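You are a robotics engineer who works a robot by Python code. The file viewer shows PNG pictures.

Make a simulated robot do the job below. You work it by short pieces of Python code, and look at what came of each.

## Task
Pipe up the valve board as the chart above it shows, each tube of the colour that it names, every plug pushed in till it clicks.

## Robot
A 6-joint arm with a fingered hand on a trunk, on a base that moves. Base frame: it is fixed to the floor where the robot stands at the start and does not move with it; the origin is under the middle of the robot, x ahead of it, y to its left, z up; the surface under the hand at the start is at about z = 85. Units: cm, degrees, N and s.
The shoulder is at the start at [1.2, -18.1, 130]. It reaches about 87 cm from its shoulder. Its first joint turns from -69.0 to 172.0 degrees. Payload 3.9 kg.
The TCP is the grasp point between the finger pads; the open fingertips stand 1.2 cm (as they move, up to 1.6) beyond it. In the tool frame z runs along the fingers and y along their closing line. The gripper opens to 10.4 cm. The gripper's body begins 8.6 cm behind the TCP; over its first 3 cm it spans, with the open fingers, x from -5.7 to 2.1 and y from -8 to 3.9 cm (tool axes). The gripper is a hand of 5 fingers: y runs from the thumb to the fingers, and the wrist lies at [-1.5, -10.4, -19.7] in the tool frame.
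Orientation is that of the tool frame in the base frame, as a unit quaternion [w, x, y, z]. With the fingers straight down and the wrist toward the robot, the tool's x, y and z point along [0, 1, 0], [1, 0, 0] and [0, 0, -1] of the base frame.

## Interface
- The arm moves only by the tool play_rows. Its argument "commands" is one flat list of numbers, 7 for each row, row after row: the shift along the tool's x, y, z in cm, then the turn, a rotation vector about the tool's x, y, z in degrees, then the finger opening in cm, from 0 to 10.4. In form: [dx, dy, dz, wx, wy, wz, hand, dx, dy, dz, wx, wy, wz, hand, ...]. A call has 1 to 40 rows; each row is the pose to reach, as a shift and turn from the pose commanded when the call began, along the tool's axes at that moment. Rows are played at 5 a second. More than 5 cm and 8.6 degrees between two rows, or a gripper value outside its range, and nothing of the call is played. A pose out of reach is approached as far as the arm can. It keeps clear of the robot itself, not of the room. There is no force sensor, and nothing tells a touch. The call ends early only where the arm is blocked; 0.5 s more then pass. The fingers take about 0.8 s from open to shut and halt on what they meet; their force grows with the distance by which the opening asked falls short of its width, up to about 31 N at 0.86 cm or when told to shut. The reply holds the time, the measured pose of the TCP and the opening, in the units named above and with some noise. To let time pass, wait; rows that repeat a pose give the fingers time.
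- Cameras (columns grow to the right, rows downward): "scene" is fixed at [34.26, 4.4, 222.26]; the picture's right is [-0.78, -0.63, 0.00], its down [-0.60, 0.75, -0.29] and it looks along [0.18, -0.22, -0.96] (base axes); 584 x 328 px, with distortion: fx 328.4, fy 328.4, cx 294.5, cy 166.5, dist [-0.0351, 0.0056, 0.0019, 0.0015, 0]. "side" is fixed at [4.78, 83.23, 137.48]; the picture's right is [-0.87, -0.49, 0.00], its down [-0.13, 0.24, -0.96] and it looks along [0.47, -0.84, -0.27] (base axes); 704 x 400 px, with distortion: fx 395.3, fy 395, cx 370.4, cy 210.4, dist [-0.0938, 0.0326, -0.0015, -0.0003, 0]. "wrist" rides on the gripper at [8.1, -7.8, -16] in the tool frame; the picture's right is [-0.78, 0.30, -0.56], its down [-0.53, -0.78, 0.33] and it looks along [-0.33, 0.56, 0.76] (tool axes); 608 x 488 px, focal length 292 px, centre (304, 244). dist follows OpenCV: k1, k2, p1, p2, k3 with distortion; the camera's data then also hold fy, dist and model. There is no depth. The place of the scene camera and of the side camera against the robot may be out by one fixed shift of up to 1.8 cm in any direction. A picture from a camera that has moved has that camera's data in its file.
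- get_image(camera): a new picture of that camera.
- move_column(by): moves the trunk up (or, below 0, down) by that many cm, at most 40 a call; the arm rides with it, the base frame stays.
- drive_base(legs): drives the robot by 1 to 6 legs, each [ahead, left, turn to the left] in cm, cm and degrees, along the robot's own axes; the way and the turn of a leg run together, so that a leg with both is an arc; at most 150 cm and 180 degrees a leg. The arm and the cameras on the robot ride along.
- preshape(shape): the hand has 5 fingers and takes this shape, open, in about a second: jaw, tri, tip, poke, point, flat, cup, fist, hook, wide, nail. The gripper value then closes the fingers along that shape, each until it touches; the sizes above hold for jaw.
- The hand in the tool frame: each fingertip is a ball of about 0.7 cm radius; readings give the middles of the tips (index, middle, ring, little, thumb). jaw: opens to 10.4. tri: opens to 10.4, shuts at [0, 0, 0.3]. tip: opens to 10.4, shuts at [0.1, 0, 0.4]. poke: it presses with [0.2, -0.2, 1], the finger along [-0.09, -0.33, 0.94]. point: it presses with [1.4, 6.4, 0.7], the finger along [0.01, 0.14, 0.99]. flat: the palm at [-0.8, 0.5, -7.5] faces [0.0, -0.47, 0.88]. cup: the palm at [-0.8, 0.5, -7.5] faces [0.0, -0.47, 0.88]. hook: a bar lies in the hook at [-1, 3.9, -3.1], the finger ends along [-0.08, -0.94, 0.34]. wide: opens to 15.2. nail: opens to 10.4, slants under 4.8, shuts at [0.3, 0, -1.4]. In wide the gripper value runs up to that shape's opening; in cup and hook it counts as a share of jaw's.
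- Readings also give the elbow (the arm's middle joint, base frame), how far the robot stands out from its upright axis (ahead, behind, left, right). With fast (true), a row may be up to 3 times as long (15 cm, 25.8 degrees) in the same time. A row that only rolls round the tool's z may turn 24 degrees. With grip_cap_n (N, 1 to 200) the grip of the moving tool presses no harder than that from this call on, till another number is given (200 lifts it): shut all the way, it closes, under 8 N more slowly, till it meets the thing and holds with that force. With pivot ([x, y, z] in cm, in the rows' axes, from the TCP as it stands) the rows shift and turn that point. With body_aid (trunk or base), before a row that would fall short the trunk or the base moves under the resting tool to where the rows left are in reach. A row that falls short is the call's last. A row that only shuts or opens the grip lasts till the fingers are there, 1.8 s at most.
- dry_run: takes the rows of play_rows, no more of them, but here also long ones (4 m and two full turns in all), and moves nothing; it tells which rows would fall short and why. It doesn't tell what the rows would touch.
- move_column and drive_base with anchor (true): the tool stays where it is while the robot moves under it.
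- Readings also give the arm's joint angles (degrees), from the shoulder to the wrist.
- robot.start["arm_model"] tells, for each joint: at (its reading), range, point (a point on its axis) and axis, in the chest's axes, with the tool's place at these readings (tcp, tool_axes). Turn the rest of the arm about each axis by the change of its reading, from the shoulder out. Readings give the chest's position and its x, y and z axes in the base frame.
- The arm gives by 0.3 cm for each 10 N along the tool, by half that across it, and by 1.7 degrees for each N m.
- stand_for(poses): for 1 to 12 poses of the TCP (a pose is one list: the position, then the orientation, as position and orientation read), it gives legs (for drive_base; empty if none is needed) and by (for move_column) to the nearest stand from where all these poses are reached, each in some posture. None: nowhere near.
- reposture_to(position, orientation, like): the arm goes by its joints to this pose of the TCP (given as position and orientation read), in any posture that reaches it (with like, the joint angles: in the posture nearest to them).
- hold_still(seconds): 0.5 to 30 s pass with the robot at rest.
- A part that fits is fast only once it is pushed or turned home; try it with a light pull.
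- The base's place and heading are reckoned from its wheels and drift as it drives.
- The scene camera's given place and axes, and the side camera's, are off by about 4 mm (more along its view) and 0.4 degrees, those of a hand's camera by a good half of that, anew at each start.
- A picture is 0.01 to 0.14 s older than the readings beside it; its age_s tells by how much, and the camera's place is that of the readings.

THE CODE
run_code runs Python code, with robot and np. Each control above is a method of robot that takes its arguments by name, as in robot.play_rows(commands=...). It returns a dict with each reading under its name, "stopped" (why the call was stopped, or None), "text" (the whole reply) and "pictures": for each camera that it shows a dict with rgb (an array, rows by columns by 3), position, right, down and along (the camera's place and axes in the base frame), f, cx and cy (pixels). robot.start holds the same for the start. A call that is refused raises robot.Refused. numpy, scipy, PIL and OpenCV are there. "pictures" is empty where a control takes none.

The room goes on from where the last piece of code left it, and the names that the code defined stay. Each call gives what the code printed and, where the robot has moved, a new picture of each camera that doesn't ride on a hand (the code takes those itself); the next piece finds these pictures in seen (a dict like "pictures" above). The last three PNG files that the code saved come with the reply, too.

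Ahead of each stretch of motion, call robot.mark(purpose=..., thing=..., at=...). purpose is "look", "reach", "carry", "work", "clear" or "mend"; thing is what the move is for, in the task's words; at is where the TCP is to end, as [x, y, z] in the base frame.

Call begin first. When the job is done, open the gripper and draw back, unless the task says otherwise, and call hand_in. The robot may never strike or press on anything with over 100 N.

Request:
begin()

```text
The code runs in /workdir/runs/start0.
clock: 0.0
position: [42.85, -42.53, 123.53]
orientation: [-0.001, 0.707, 0.707, 0.001]
grip_width: 10.37
shape: jaw
fingertips: [[0.59, 5.77, 0.28], [-1.14, 5.96, 0.36], [-2.79, 5.89, -0.02], [-4.3, 5.7, -1.89], [0.08, -5.89, 0.19]]
joint angles: [29.8, 78.8, 0.0, 120.1, 76.3, -88.9, 29.4]
elbow: [7.04, -50.69, 126.31]
trunk travel left (down, up): [-40.3, 5.5]
robot x, y, heading: [-0.13, -0.25, -0.1]
stands out: [50.5, 28.4, 28.4, 58.4]
chest position: [-2.81, -0.53, 129.99]
chest axes: [[1.0, 0.0, -0.0093], [0.0, 1.0, 0.004], [0.0093, -0.004, 0.9999]]
at 0 s; pictures: scene, side
```

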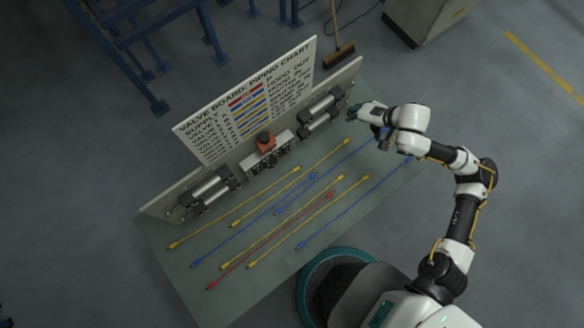

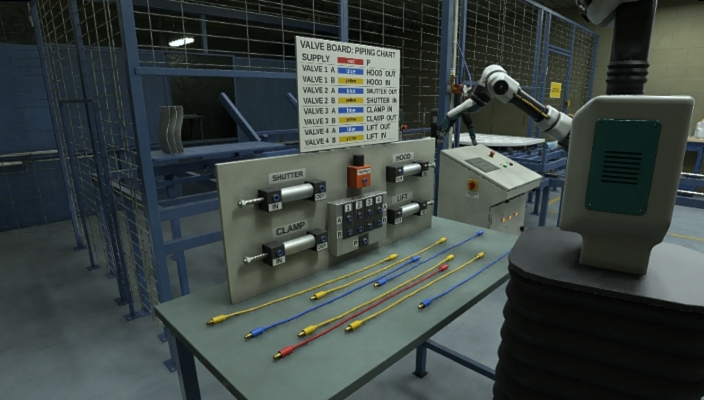

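```python
import json, cv2
from PIL import Image
st=robot.start
for k,v in st.items():
    if k!='pictures': print(k, v)
for k,p in st['pictures'].items():
    print(k,{a:b for a,b in p.items() if a!='rgb'})
def save(img,name,s=1,box=None):
    im=Image.fromarray(np.asarray(img).astype(np.uint8))
    if box: im=im.crop(box)
    if s!=1: im=im.resize((int(im.width*s),int(im.height*s)),Image.BICUBIC)
    im.save(name)
save(st['pictures']['side']['rgb'],'a.png',4,(200,20,520,370))
save(st['pictures']['scene']['rgb'],'b.png',4,(120,20,440,328))
w=robot.get_image(camera='wrist')
print(w.keys())
print({a:b for a,b in w['pictures']['wrist'].items() if a!='rgb'})
save(w['pictures']['wrist']['rgb'],'c.png',2)
```

```text
stopped None
text clock: 0.0
position: [42.85, -42.53, 123.53]
orientation: [-0.001, 0.707, 0.707, 0.001]
grip_width: 10.37
shape: jaw
fingertips: [[0.59, 5.77, 0.28], [-1.14, 5.96, 0.36], [-2.79, 5.89, -0.02], [-4.3, 5.7, -1.89], [0.08, -5.89, 0.19]]
joint angles: [29.8, 78.8, 0.0, 120.1, 76.3, -88.9, 29.4]
elbow: [7.04, -50.69, 126.31]
trunk travel left (down, up): [-40.3, 5.5]
robot x, y, heading: [-0.13, -0.25, -0.1]
stands out: [50.5, 28.4, 28.4, 58.4]
chest position: [-2.81, -0.53, 129.99]
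chest axes: [[1.0, 0.0, -0.0093], [0.0, 1.0, 0.004], [0.0093, -0.004, 0.9999]]
clock 0.0
position [42.85, -42.53, 123.53]
orientation [-0.001, 0.707, 0.707, 0.001]
grip_width 10.37
shape jaw
fingertips [[0.59, 5.77, 0.28], [-1.14, 5.96, 0.36], [-2.79, 5.89, -0.02], [-4.3, 5.7, -1.89], [0.08, -5.89, 0.19]]
joint angles [29.8, 78.8, 0.0, 120.1, 76.3, -88.9, 29.4]
elbow [7.04, -50.69, 126.31]
trunk travel left (down, up) [-40.3, 5.5]
robot x, y, heading [-0.13, -0.25, -0.1]
stands out [50.5, 28.4, 28.4, 58.4]
chest position [-2.81, -0.53, 129.99]
chest axes [[1.0, 0.0, -0.0093], [0.0, 1.0, 0.004], [0.0093, -0.004, 0.9999]]
arm_model {'at': [29.82, 78.81, 0.0, 120.15, 76.35, -88.95, 29.42], 'range': [[-66.0, 170.0], [-23.0, 147.0], [0.0, 0.0], [2.0, 144.0], [-164.0, 164.0], [-115.0, 115.0], [-172.0, 172.0]], 'point': [[3.96, -10.64, 0.15], [3.96, -17.61, 0.18], [4.92, -27.36, -1.46], [9.75, -50.09, -3.78], [18.1, -47.83, 1.51], [34.97, -43.0, 13.97], [38.32, -43.03, 9.61]], 'axis': [[0.0, -1.0, 0.004], [-0.8675, -0.0019, -0.4975], [0.0, 0.0, 0.0], [-0.488, -0.1907, 0.8517], [0.7017, 0.4947, 0.5128], [0.3893, -0.869, 0.3056], [0.6095, -0.0057, -0.7927]], 'slides': [False, False, False, False, False, False, False], 'tcp': [45.6, -41.64, -5.66], 'tool_axes': [[0.0002, 1.0, -0.0071], [1.0, -0.0001, 0.0097], [0.0097, -0.0071, -0.9999]]}
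scene {'position': array([ 34.26,   4.4 , 222.26]), 'right': array([-0.7798, -0.6261,  0.    ]), 'down': array([-0.5996,  0.7468, -0.2876]), 'along': array([ 0.1801, -0.2243, -0.9578]), 'f': 328.4, 'cx': 294.5, 'cy': 166.5, 'fy': 328.4, 'dist': array([-0.0351,  0.0056,  0.0019,  0.0015,  0.    ]), 'model': 'radial', 'age_s': 0.032}
wrist {'position': array([ 35.13, -34.72, 139.52]), 'right': array([ 0.2975, -0.7774,  0.5543]), 'down': array([-0.7762, -0.5349, -0.3336]), 'along': array([ 0.5559, -0.331 , -0.7625]), 'f': 291.8, 'cx': 304.0, 'cy': 244.0, 'age_s': 0.036}
side {'position': array([  4.78,  83.23, 137.48]), 'right': array([-0.8709, -0.4915,  0.    ]), 'down': array([-0.1343,  0.238 , -0.9619]), 'along': array([ 0.4728, -0.8377, -0.2732]), 'f': 395.3, 'cx': 370.4, 'cy': 210.4, 'fy': 395.0, 'dist': array([-0.0938,  0.0326, -0.0015, -0.0003,  0.    ]), 'model': 'radial', 'age_s': 0.033}
dict_keys(['stopped', 'text', 'taken', 'pictures'])
{'position': array([ 35.13, -34.72, 139.52]), 'right': array([ 0.2975, -0.7774,  0.5543]), 'down': array([-0.7762, -0.5349, -0.3336]), 'along': array([ 0.5559, -0.331 , -0.7625]), 'f': 291.8, 'cx': 304.0, 'cy': 244.0, 'age_s': 0.036}
at 0 s; pictures: a.png, b.png, c.png
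```

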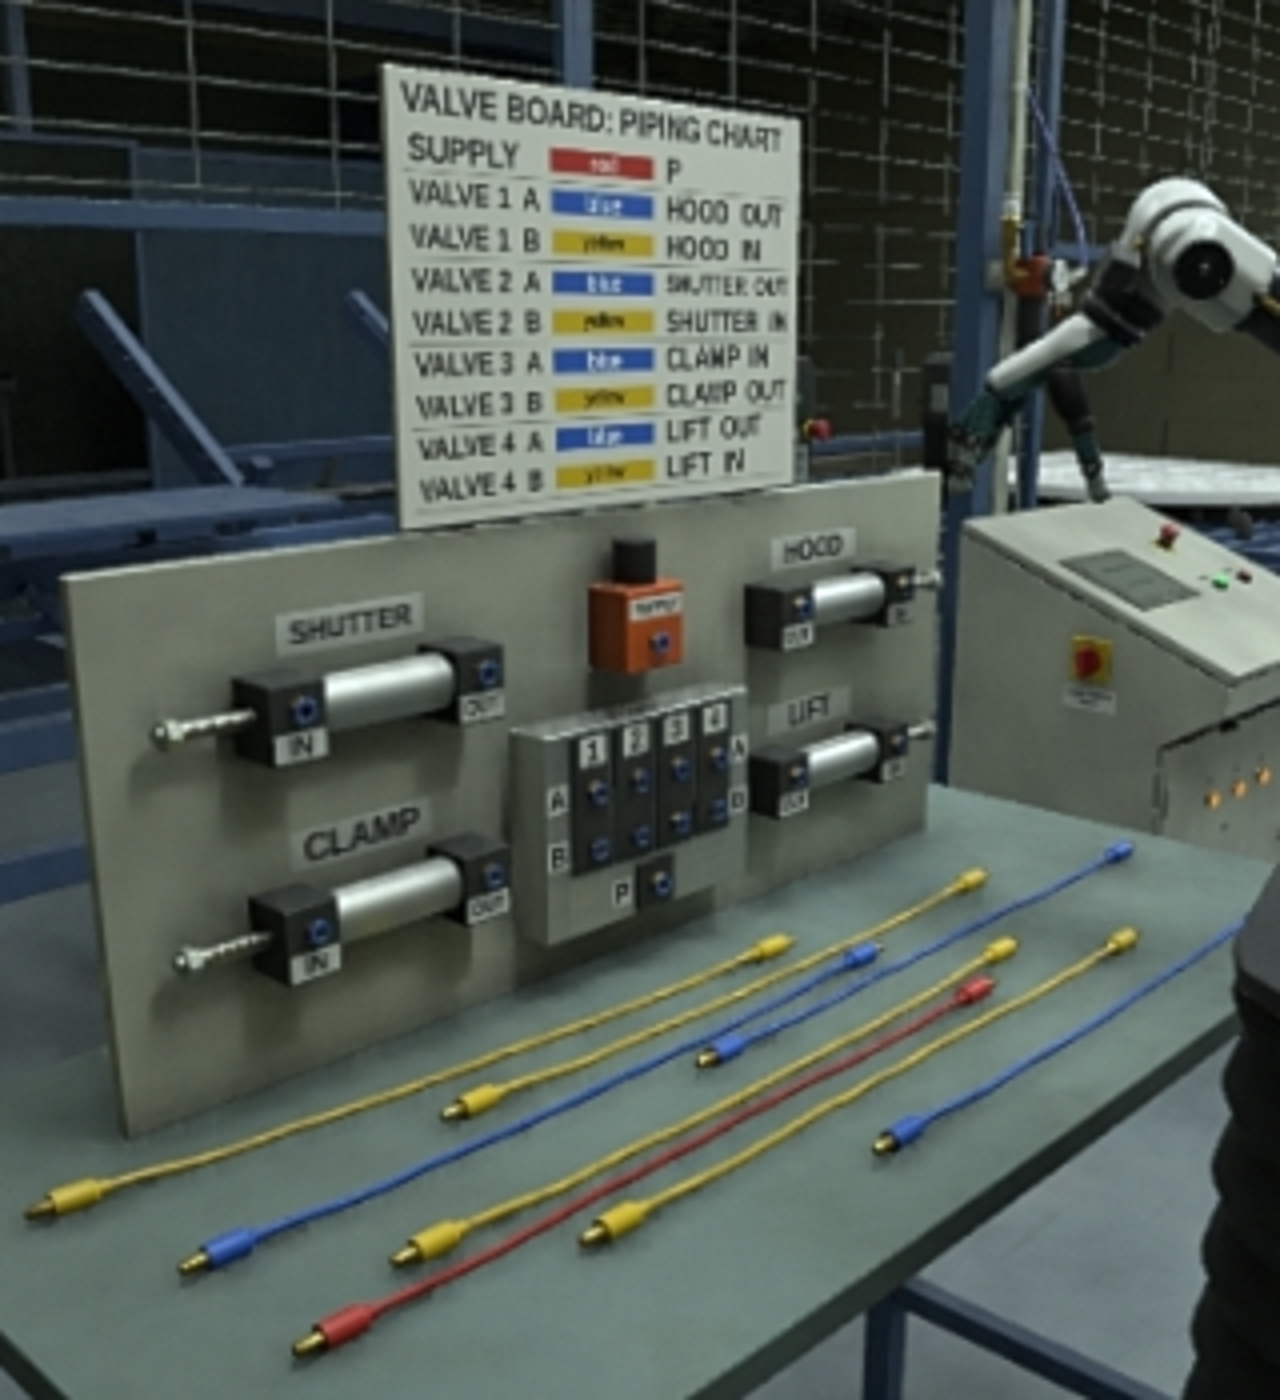

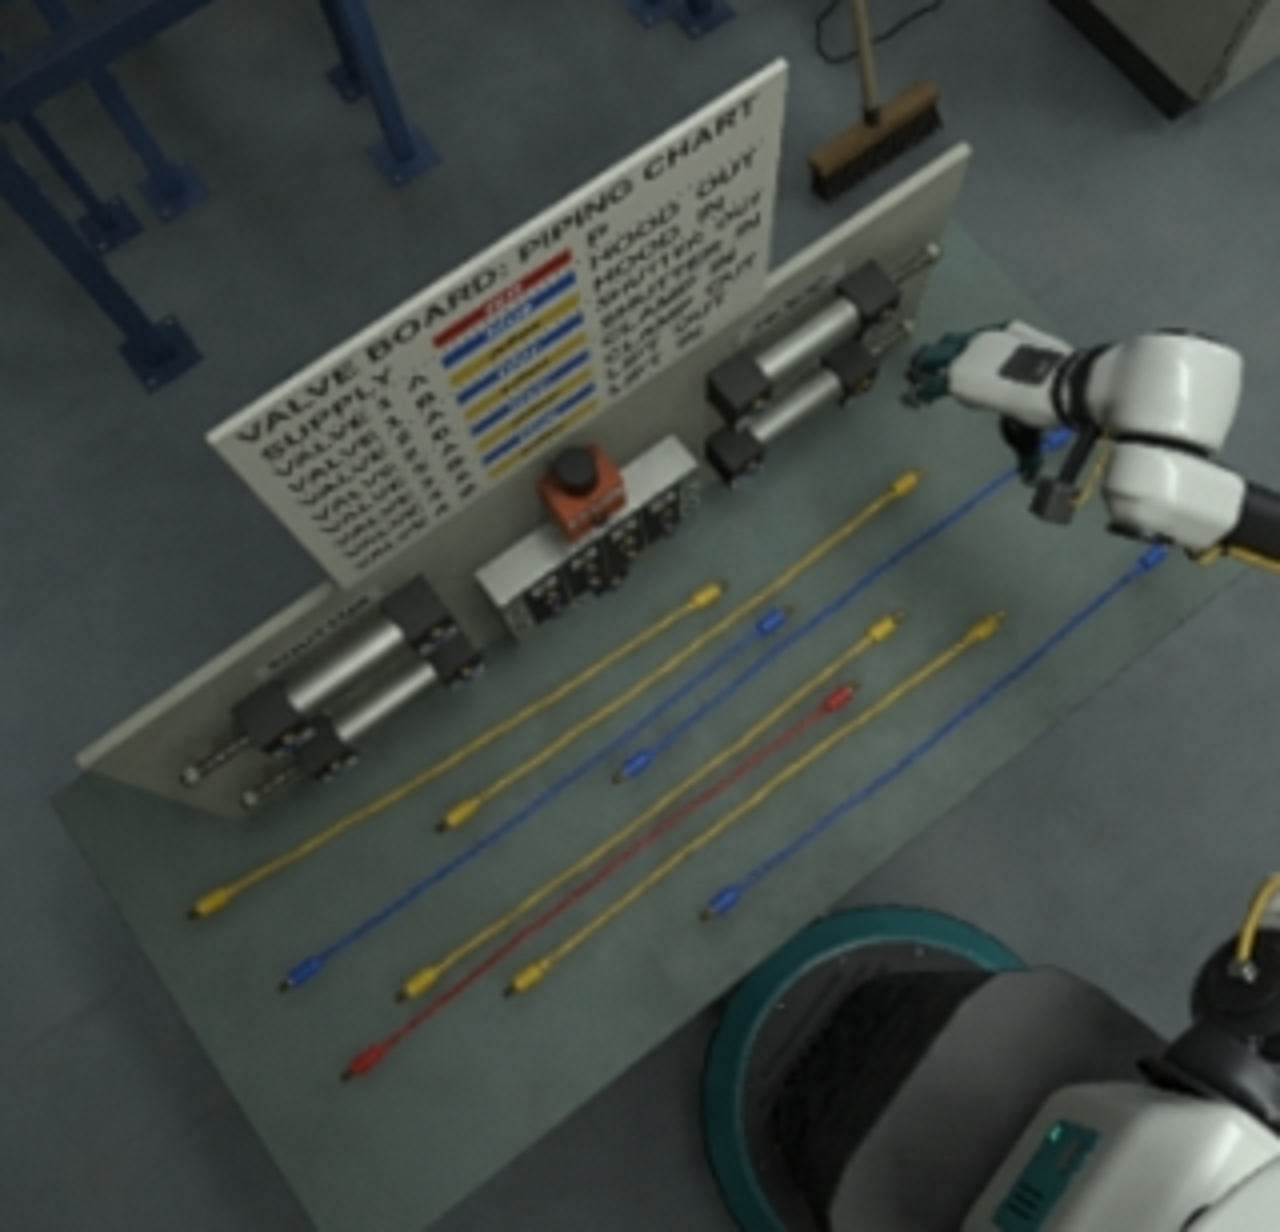

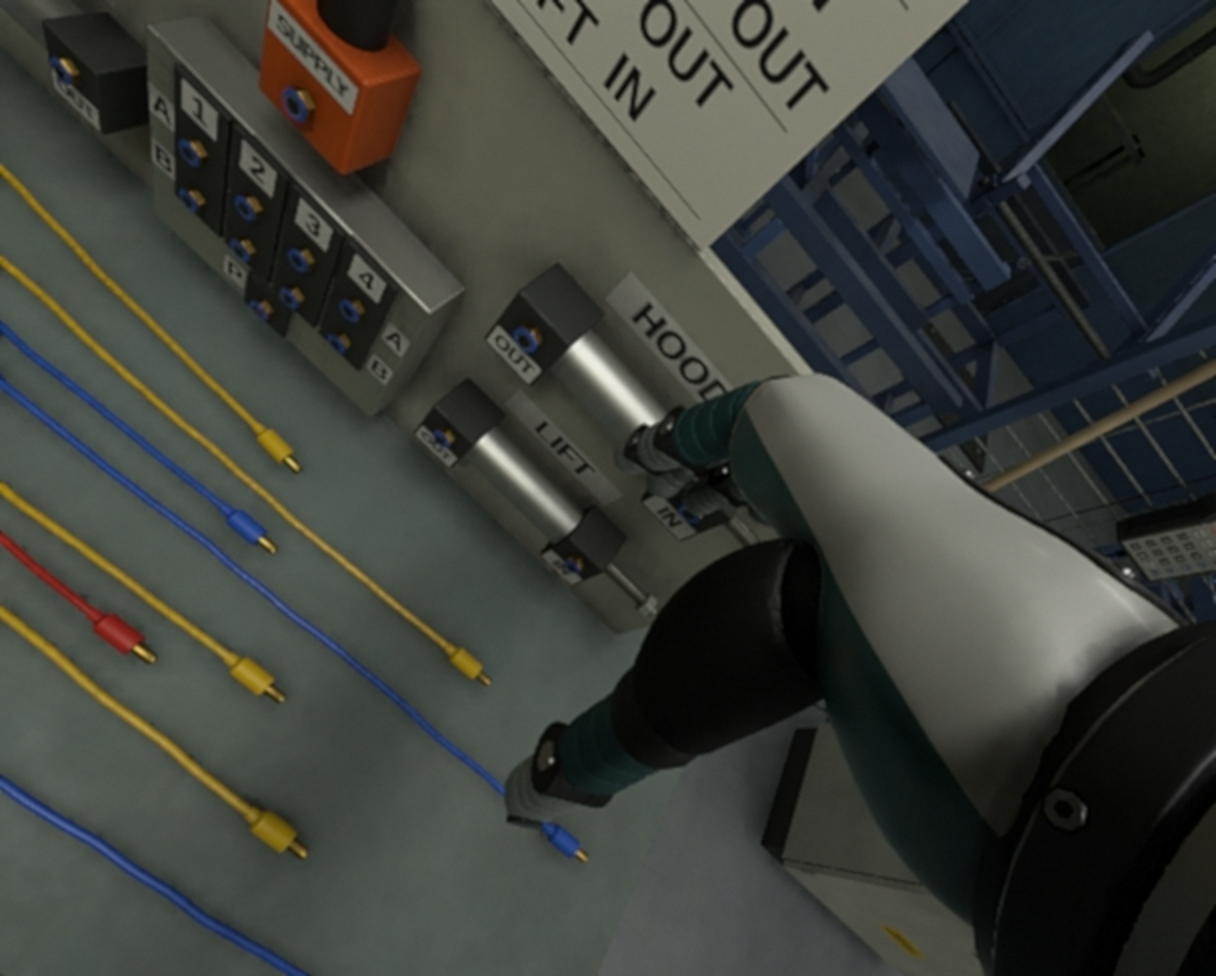

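```python
def grab(cam,n=6):
    ps=[robot.get_image(camera=cam)['pictures'][cam] for i in range(n)]
    p=dict(ps[-1]); p['rgb']=np.mean([q['rgb'].astype(float) for q in ps],0)
    return p
S0=grab('scene',10); D0=grab('side',10); W0=grab('wrist',10)
def gam(a,g=0.7): return np.clip(255*(np.asarray(a)/255.)**g,0,255)
save(gam(S0['rgb']),'a.png',3)
save(gam(D0['rgb']),'b.png',4,(140,200,560,400))
save(gam(W0['rgb']),'c.png',2)
print(robot.get_image(camera='wrist')['text'])
```

```text
taken
at 0 s; pictures: a.png, b.png, c.png
```

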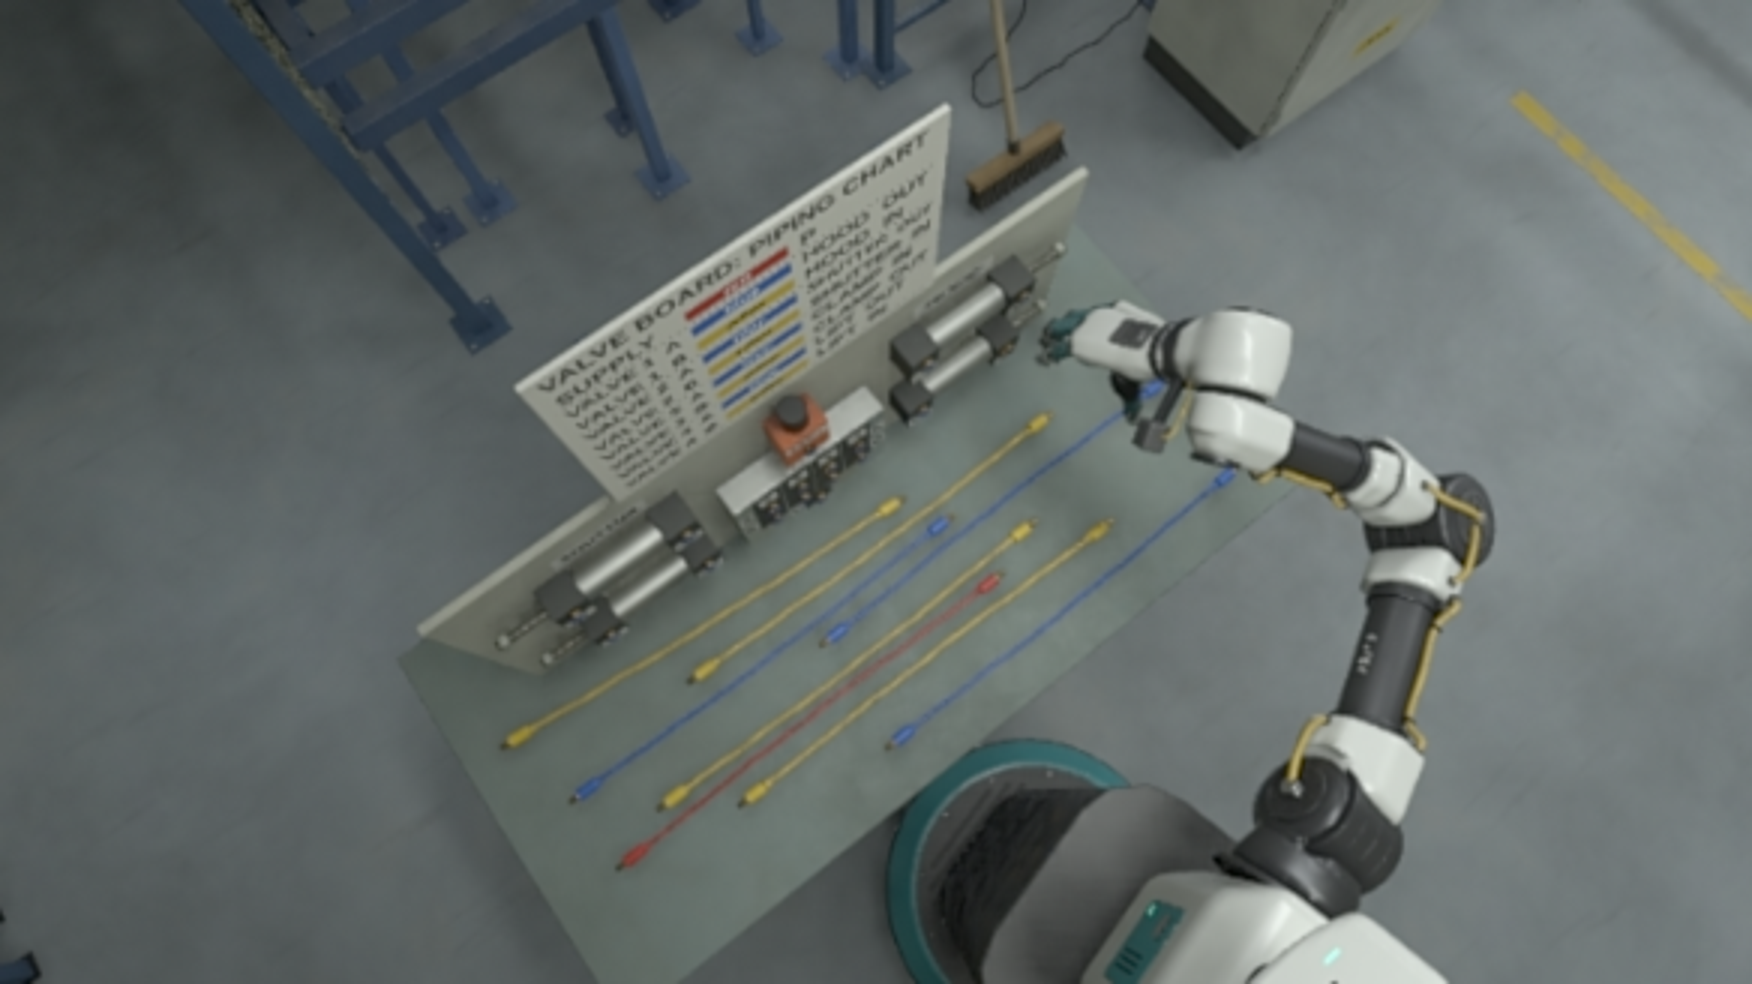

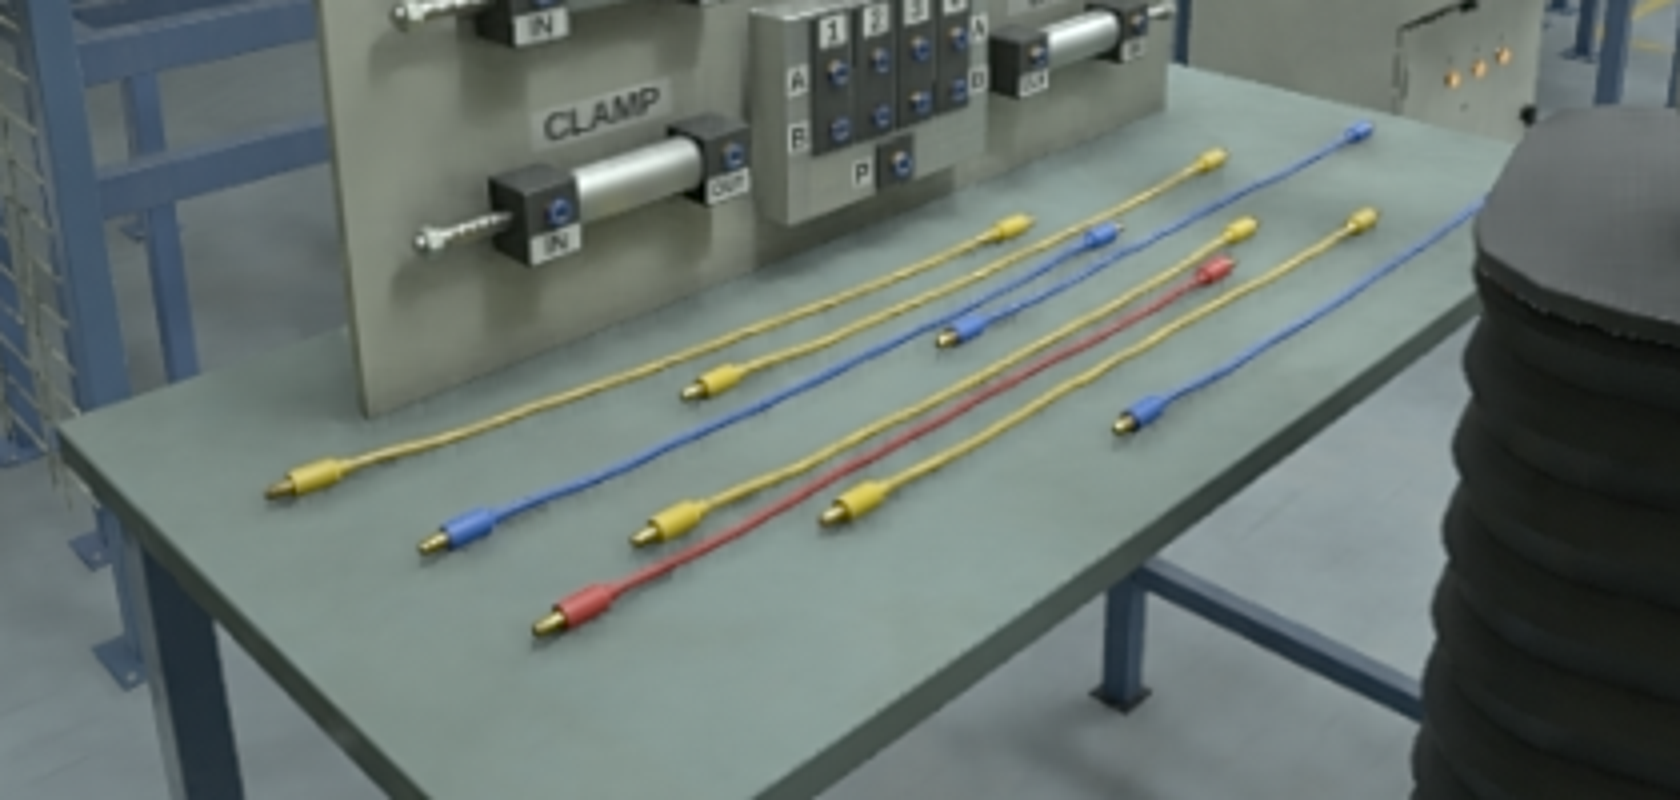

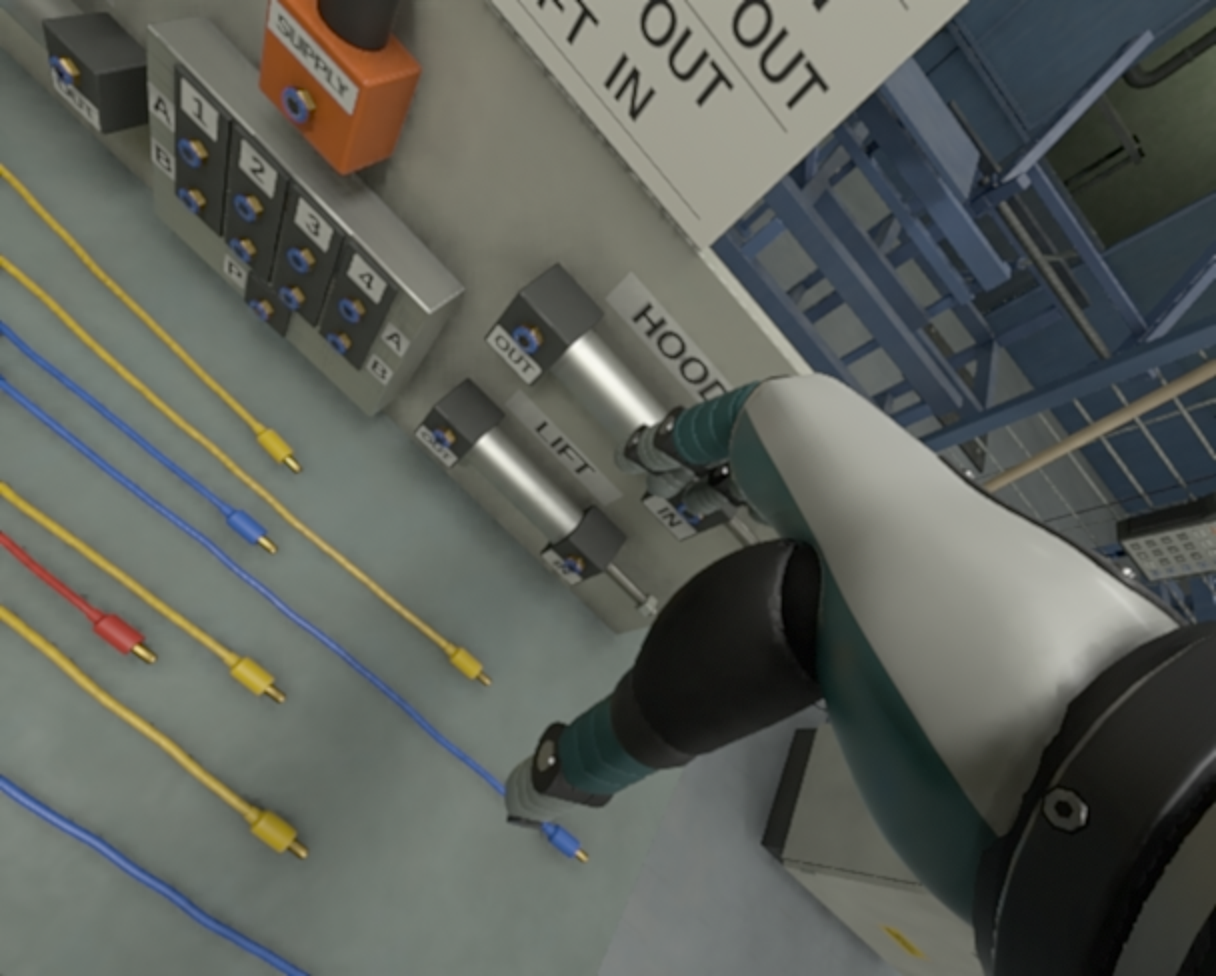

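```python
from scipy.spatial.transform import Rotation as Rot
from scipy.optimize import least_squares
def K_of(p): return np.array([[p['f'],0,p['cx']],[0,p.get('fy',p['f']),p['cy']],[0,0,1.]])
def Rc(p):
    M=np.array([p['right'],p['down'],p['along']],float)
    u,s,vt=np.linalg.svd(M); return u@vt
def ray(p,uv):
    d=np.array(p.get('dist',np.zeros(5)),float)
    n=cv2.undistortPoints(np.array([[uv]],float),K_of(p),d)[0,0]
    v=Rc(p).T@np.array([n[0],n[1],1.]); return np.array(p['position'],float),v/np.linalg.norm(v)
def proj(p,X):
    X=np.atleast_2d(np.array(X,float)); Y=(X-np.array(p['position']))@Rc(p).T
    d=np.array(p.get('dist',np.zeros(5)),float)
    return cv2.projectPoints(Y,np.zeros(3),np.zeros(3),K_of(p),d)[0][:,0]
def onz(p,uv,z):
    o,v=ray(p,uv); return o+v*(z-o[2])/v[2]
def tri(obs):
    A=np.zeros((3,3));b=np.zeros(3)
    for p,uv in obs:
        o,v=ray(p,uv); M=np.eye(3)-np.outer(v,v);A+=M;b+=M@o
    X=np.linalg.solve(A,b)
    return X,[np.round(proj(p,X)[0]-uv,1) for p,uv in obs]
np.set_printoptions(precision=2,suppress=True,linewidth=160)
def sc(u,v): return ((u+.5)/3-.5,(v+.5)/3-.5)
def sd(u,v): return ((u+.5)/4-.5+140,(v+.5)/4-.5+200)
def wr(u,v): return ((u+.5)/2-.5,(v+.5)/2-.5)
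pl={'Y1L':(sc(518,738),sd(315,477),None),'Y1R':(sc(888,508),sd(1010,228),wr(272,444)),
'Y2L':(sc(705,671),sd(717,381),None),'Y2R':(sc(1038,424),sd(1210,160),wr(465,662)),
'B1L':(sc(587,789),sd(468,528),None),'B1R':(sc(937,526),sd(1100,236),wr(245,526)),
'B2L':(sc(837,633),sd(965,328),None),'B2R':(sc(1155,388),sd(1357,132),wr(563,841)),
'Y3L':(sc(675,797),sd(675,522),None),'Y3R':(sc(1020,532),sd(1240,230),wr(252,675)),
'RL':(sc(635,855),sd(584,605),None),'RR':(sc(988,584),sd(1214,270),wr(118,634)),
'Y4L':(sc(755,795),sd(861,500),None),'Y4R':(sc(1097,531),sd(1360,221),wr(273,831)),
'B3L':(sc(902,737),sd(1143,411),None),'B3R':(sc(1223,479),None,None)}
for k,(a,b,c) in pl.items():
    obs=[(p,u) for p,u in zip((S0,D0,W0),(a,b,c)) if u is not None]
    print(k,onz(S0,a,85.9), onz(D0,b,85.9) if b else '', onz(W0,c,85.9) if c else '', tri(obs) if len(obs)>1 else '')
for u in [(398,660),(598,982),(680,980),(1295,488),(1075,228)]: print(onz(S0,sc(*u),85))
```

```text
Y1L [77.67 29.81 85.9 ] [78.54 28.37 85.9 ]  (array([77.22, 29.52, 86.95]), [array([ 0.4, -0. ]), array([-0.6, -0.1])])
Y1R [ 58.8  -26.97  85.9 ] [ 59.44 -28.58  85.9 ] [ 57.64 -26.7   85.9 ] (array([ 58.23, -26.75,  86.55]), [array([0.7, 0.7]), array([0.8, 0.7]), array([ 2.8, -3.8])])
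Y2L [63.84  7.04 85.9 ] [64.71  5.71 85.9 ]  (array([63.66,  7.03, 86.78]), [array([-0., -0.]), array([0., 0.])])
Y2R [ 49.59 -50.99  85.9 ] [ 50.29 -52.85  85.9 ] [ 48.67 -50.78  85.9 ] (array([ 49.17, -50.58,  86.69]), [array([0.5, 0.6]), array([0.9, 0.3]), array([ 1.8, -3.5])])
B1L [65.75 28.71 85.9 ] [66.42 27.54 85.9 ]  (array([65.48, 28.5 , 86.77]), [array([0.2, 0. ]), array([-0.4, -0.1])])
B1R [ 51.64 -29.27  85.9 ] [ 52.08 -30.69  85.9 ] [ 50.36 -29.08  85.9 ] (array([ 51.07, -29.08,  86.49]), [array([0.9, 0.8]), array([0.9, 0.6]), array([ 3.1, -4.6])])
B2L [53.02 -8.41 85.9 ] [53.82 -9.89 85.9 ]  (array([52.93, -8.31, 86.78]), [array([-0.1, -0. ]), array([0.1, 0. ])])
B2R [ 39.31 -66.7   85.9 ] [ 40.07 -67.8   85.9 ] [ 38.53 -66.31  85.9 ] (array([ 39.14, -66.08,  86.55]), [array([-0.1,  0.6]), array([1.3, 0.1]), array([ 1.9, -3.7])])
Y3L [55.89 22.03 85.9 ] [56.49 20.91 85.9 ]  (array([55.72, 21.9 , 86.71]), [array([0.1, 0. ]), array([-0.2, -0. ])])
Y3R [ 41.83 -36.01  85.9 ] [ 42.2  -37.62  85.9 ] [ 40.73 -35.92  85.9 ] (array([ 41.36, -35.82,  86.64]), [array([0.9, 0.6]), array([0.8, 0.2]), array([ 2.4, -4.7])])
RL [55.08 30.79 85.9 ] [55.75 29.74 85.9 ]  (array([54.94, 30.62, 86.74]), [array([0., 0.]), array([-0.1, -0. ])])
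RR [ 40.84 -27.08  85.9 ] [ 41.35 -28.66  85.9 ] [ 39.72 -26.99  85.9 ] (array([ 40.41, -26.96,  86.65]), [array([0.8, 0.5]), array([1.1, 0.3]), array([ 3. , -5.4])])
Y4L [47.76 15.13 85.9 ] [48.36 13.51 85.9 ]  (array([47.56, 14.99, 86.97]), [array([0.3, 0.1]), array([-0.5, -0.1])])
Y4R [ 33.31 -43.04  85.9 ] [ 33.73 -44.52  85.9 ] [ 32.16 -43.04  85.9 ] (array([ 32.95, -42.79,  86.69]), [array([0.7, 0.5]), array([ 1.2, -0. ]), array([ 2.3, -6. ])])
B3L [37.22 -3.03 85.9 ] [37.77 -4.7  85.9 ]  (array([37.16, -2.99, 86.9 ]), [array([0.1, 0. ]), array([-0.1, -0. ])])
B3R [ 23.47 -61.03  85.9 ]   
[98.7 33.1 85. ]
[48.48 45.36 85.  ]
[40.47 38.52 85.  ]
[ 14.36 -66.96  85.  ]
[ 64.83 -82.14  85.  ]
at 0 s; pictures: none, as the robot has not moved
```

```python
th=np.radians(-13.9); U=np.array([np.cos(th),np.sin(th),0]); V=np.array([-np.sin(th),np.cos(th),0]); Z=np.array([0,0,1.])
def rect(p,o,ex,ey,w,h,s):
    gx,gy=np.meshgrid(np.arange(int(w*s))/s,np.arange(int(h*s))/s)
    P=o+gx[...,None]*ex+gy[...,None]*ey
    Y=(P.reshape(-1,3)-np.array(p['position']))@Rc(p).T
    z=np.maximum(Y[:,2],1e-3); x=Y[:,0]/z; y=Y[:,1]/z
    k1,k2,p1,p2,k3=np.array(p.get('dist',np.zeros(5)),float); r2=x*x+y*y
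    f=1+k1*r2+k2*r2*r2+k3*r2**3
    xd=x*f+2*p1*x*y+p2*(r2+2*x*x); yd=y*f+p1*(r2+2*y*y)+2*p2*x*y
    uu=(xd*p['f']+p['cx']); vv=(yd*p.get('fy',p['f'])+p['cy'])
    bad=(Y[:,2]<0.5)|(r2>3); uu[bad]=-10; vv[bad]=-10
    return cv2.remap(np.asarray(p['rgb'],np.float32),uu.reshape(gx.shape).astype(np.float32),vv.reshape(gx.shape).astype(np.float32),cv2.INTER_CUBIC).clip(0,255)
save(gam(rect(S0,95*U+60*V+86.3*Z,-V,-U,135,72,12)),'a.png')
save(gam(D0['rgb'],0.55),'b.png',2.5)
save(gam(D0['rgb'],0.7),'c.png',7,(290,25,470,170))
```

```text
at 0 s; pictures: a.png, b.png, c.png
```

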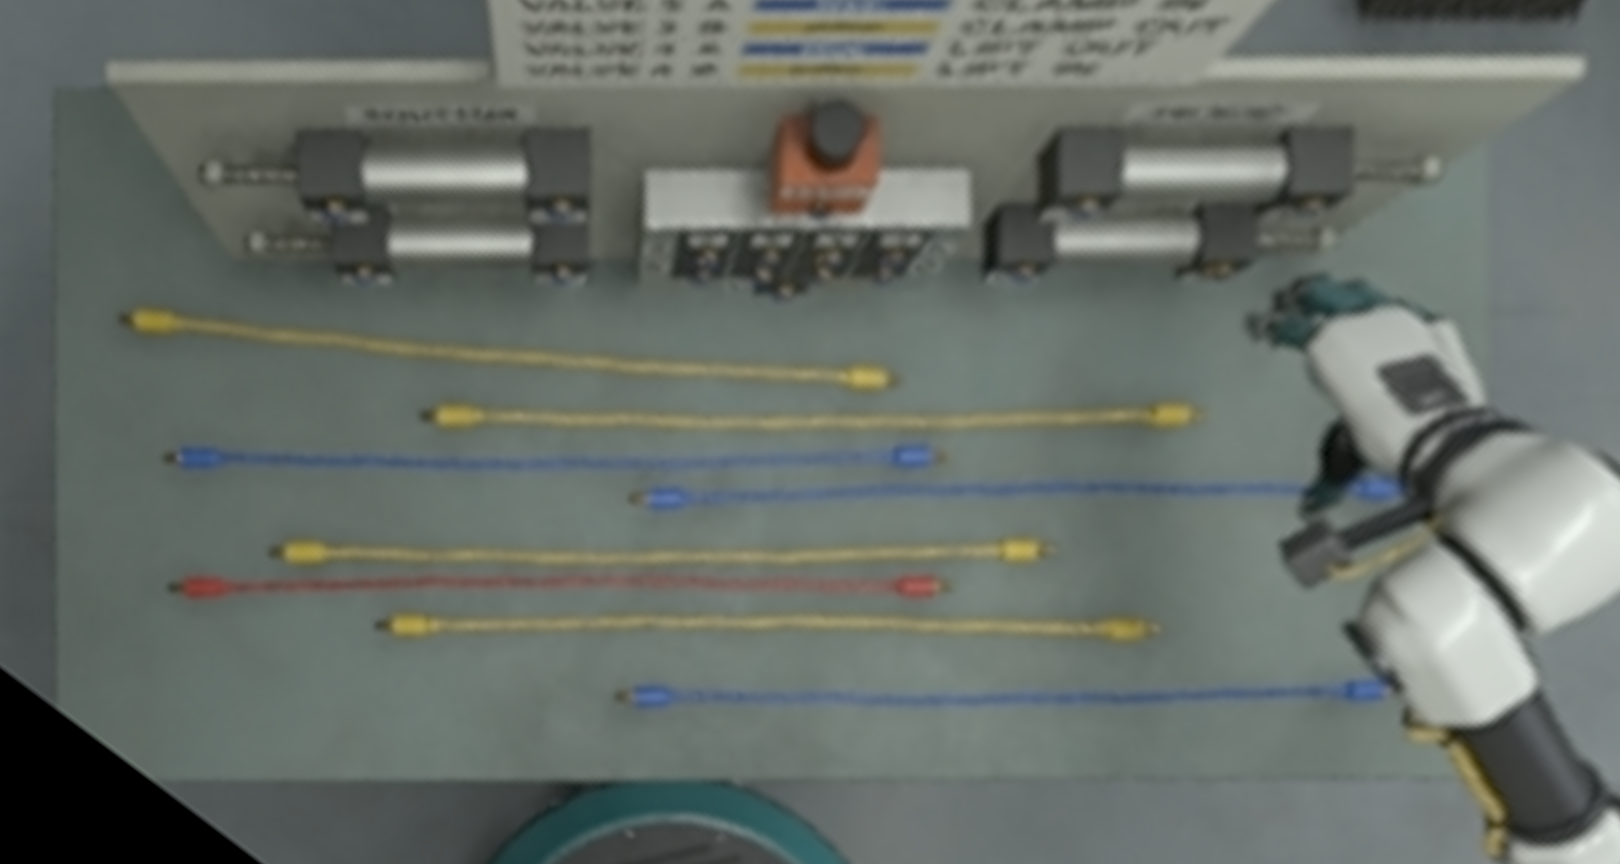

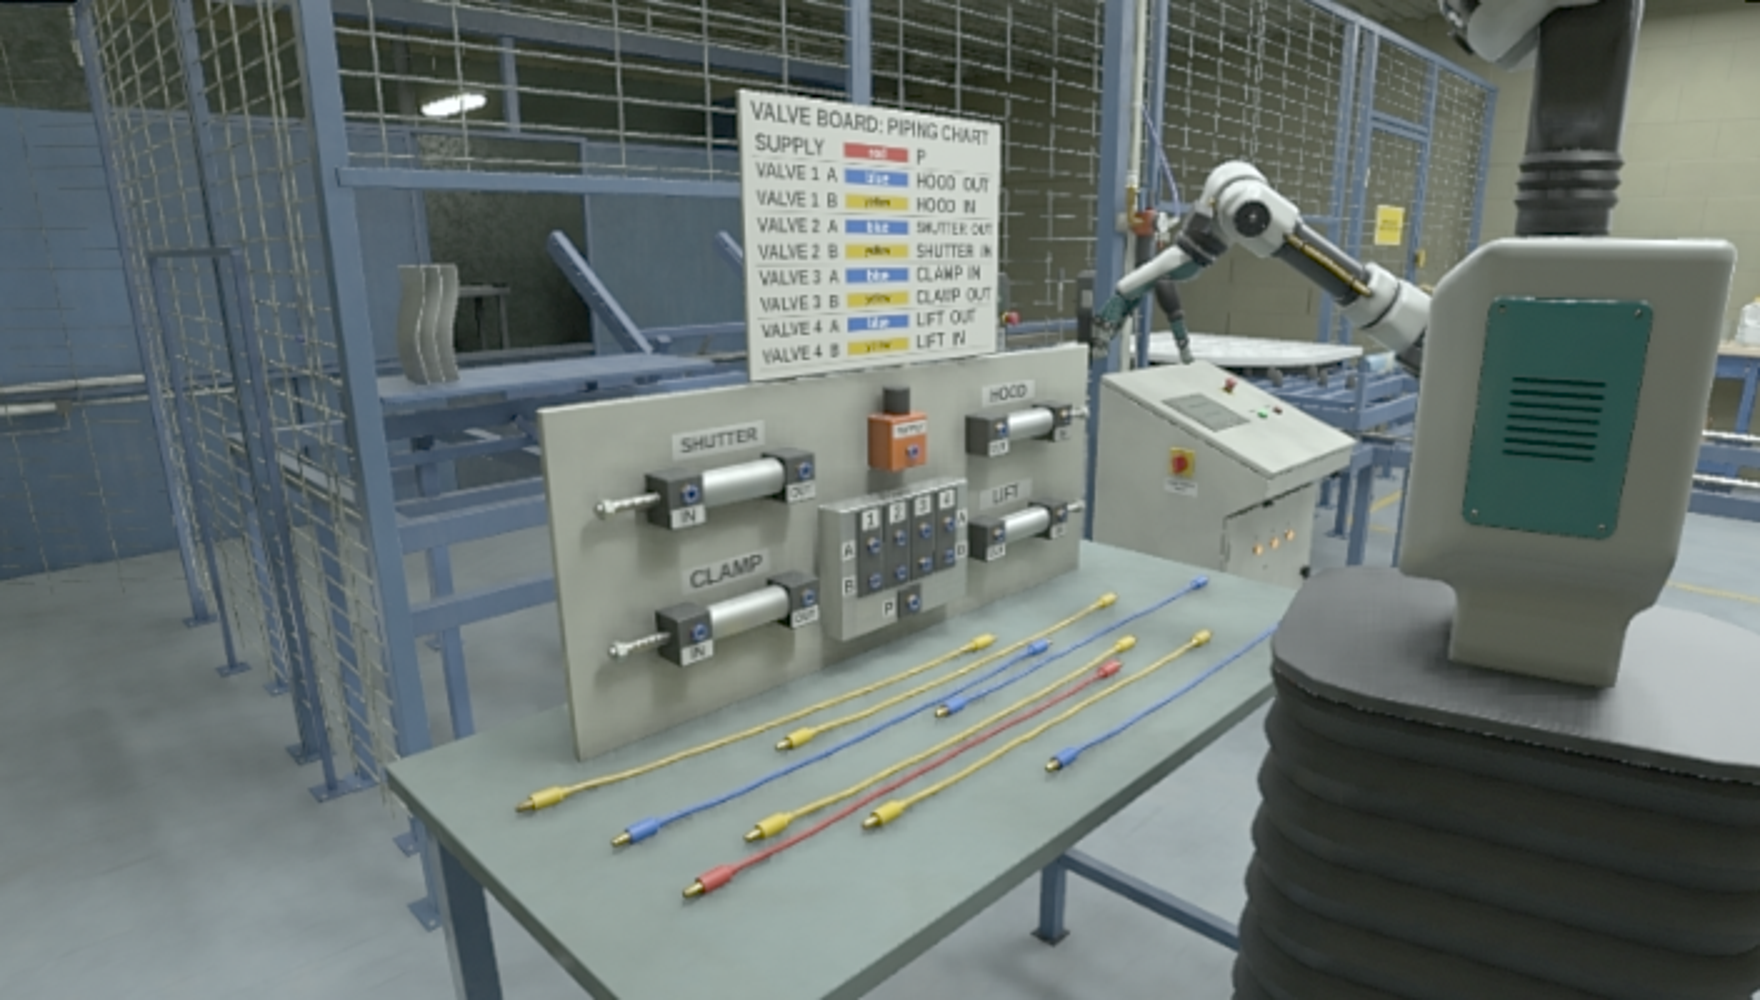

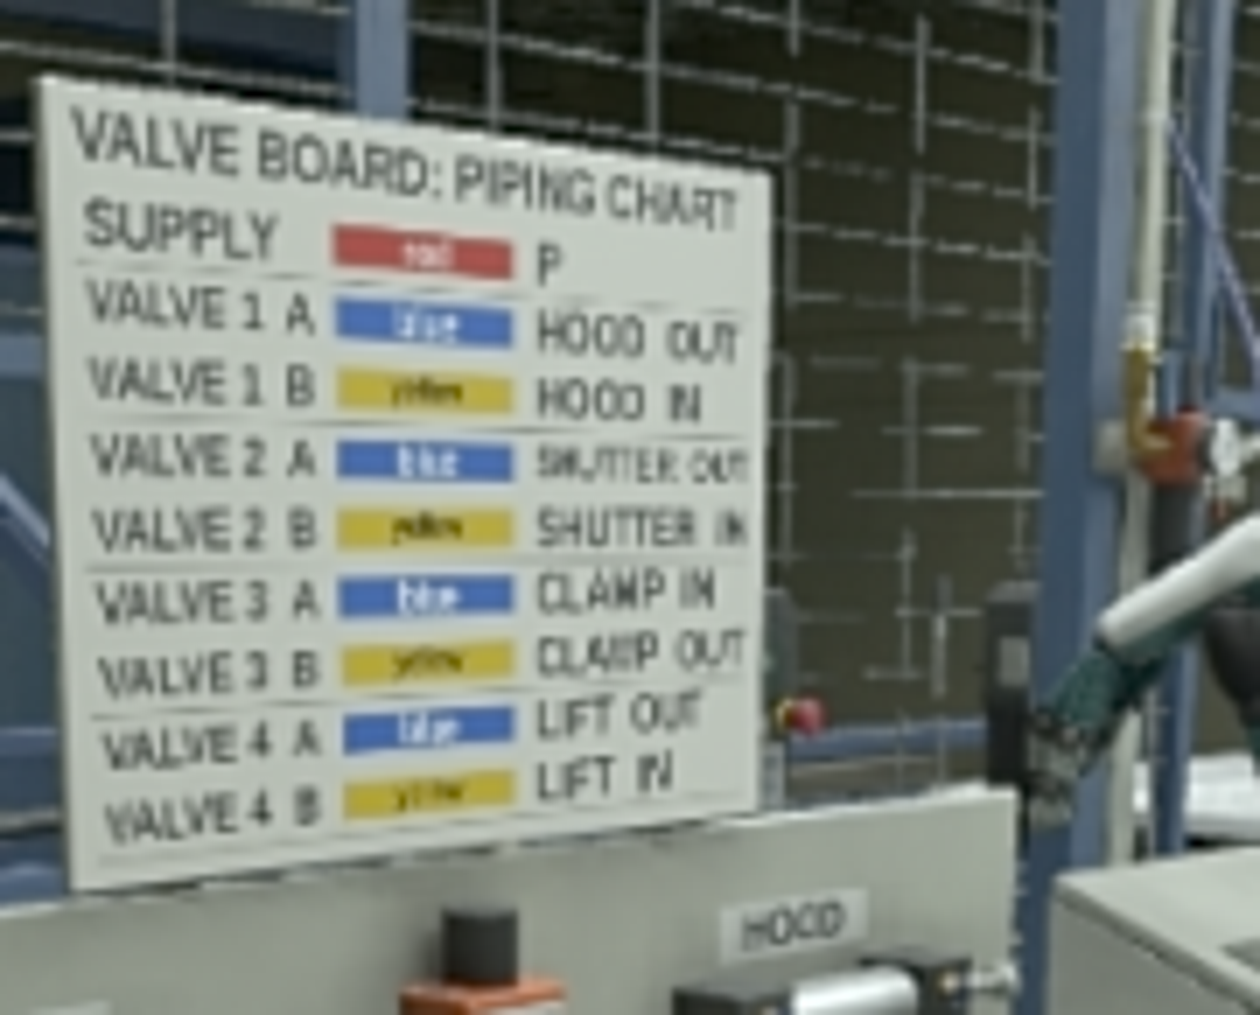

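```python
def blueness(p):
    a=p['rgb']; return (a[...,2]-np.maximum(a[...,0],a[...,1]))/(a.sum(2)/3+15)
for nm,p,s in (('a',S0,3),('b',D0,2.5),('c',W0,2)):
    b=blueness(p); im=np.clip(b/0.8,0,1)[...,None]*np.array([255,255,255.]); im=0.8*im+0.25*gam(p['rgb'])
    save(np.clip(im,0,255),nm+'.png',s)
```

```text
at 0 s; pictures: a.png, b.png, c.png
```

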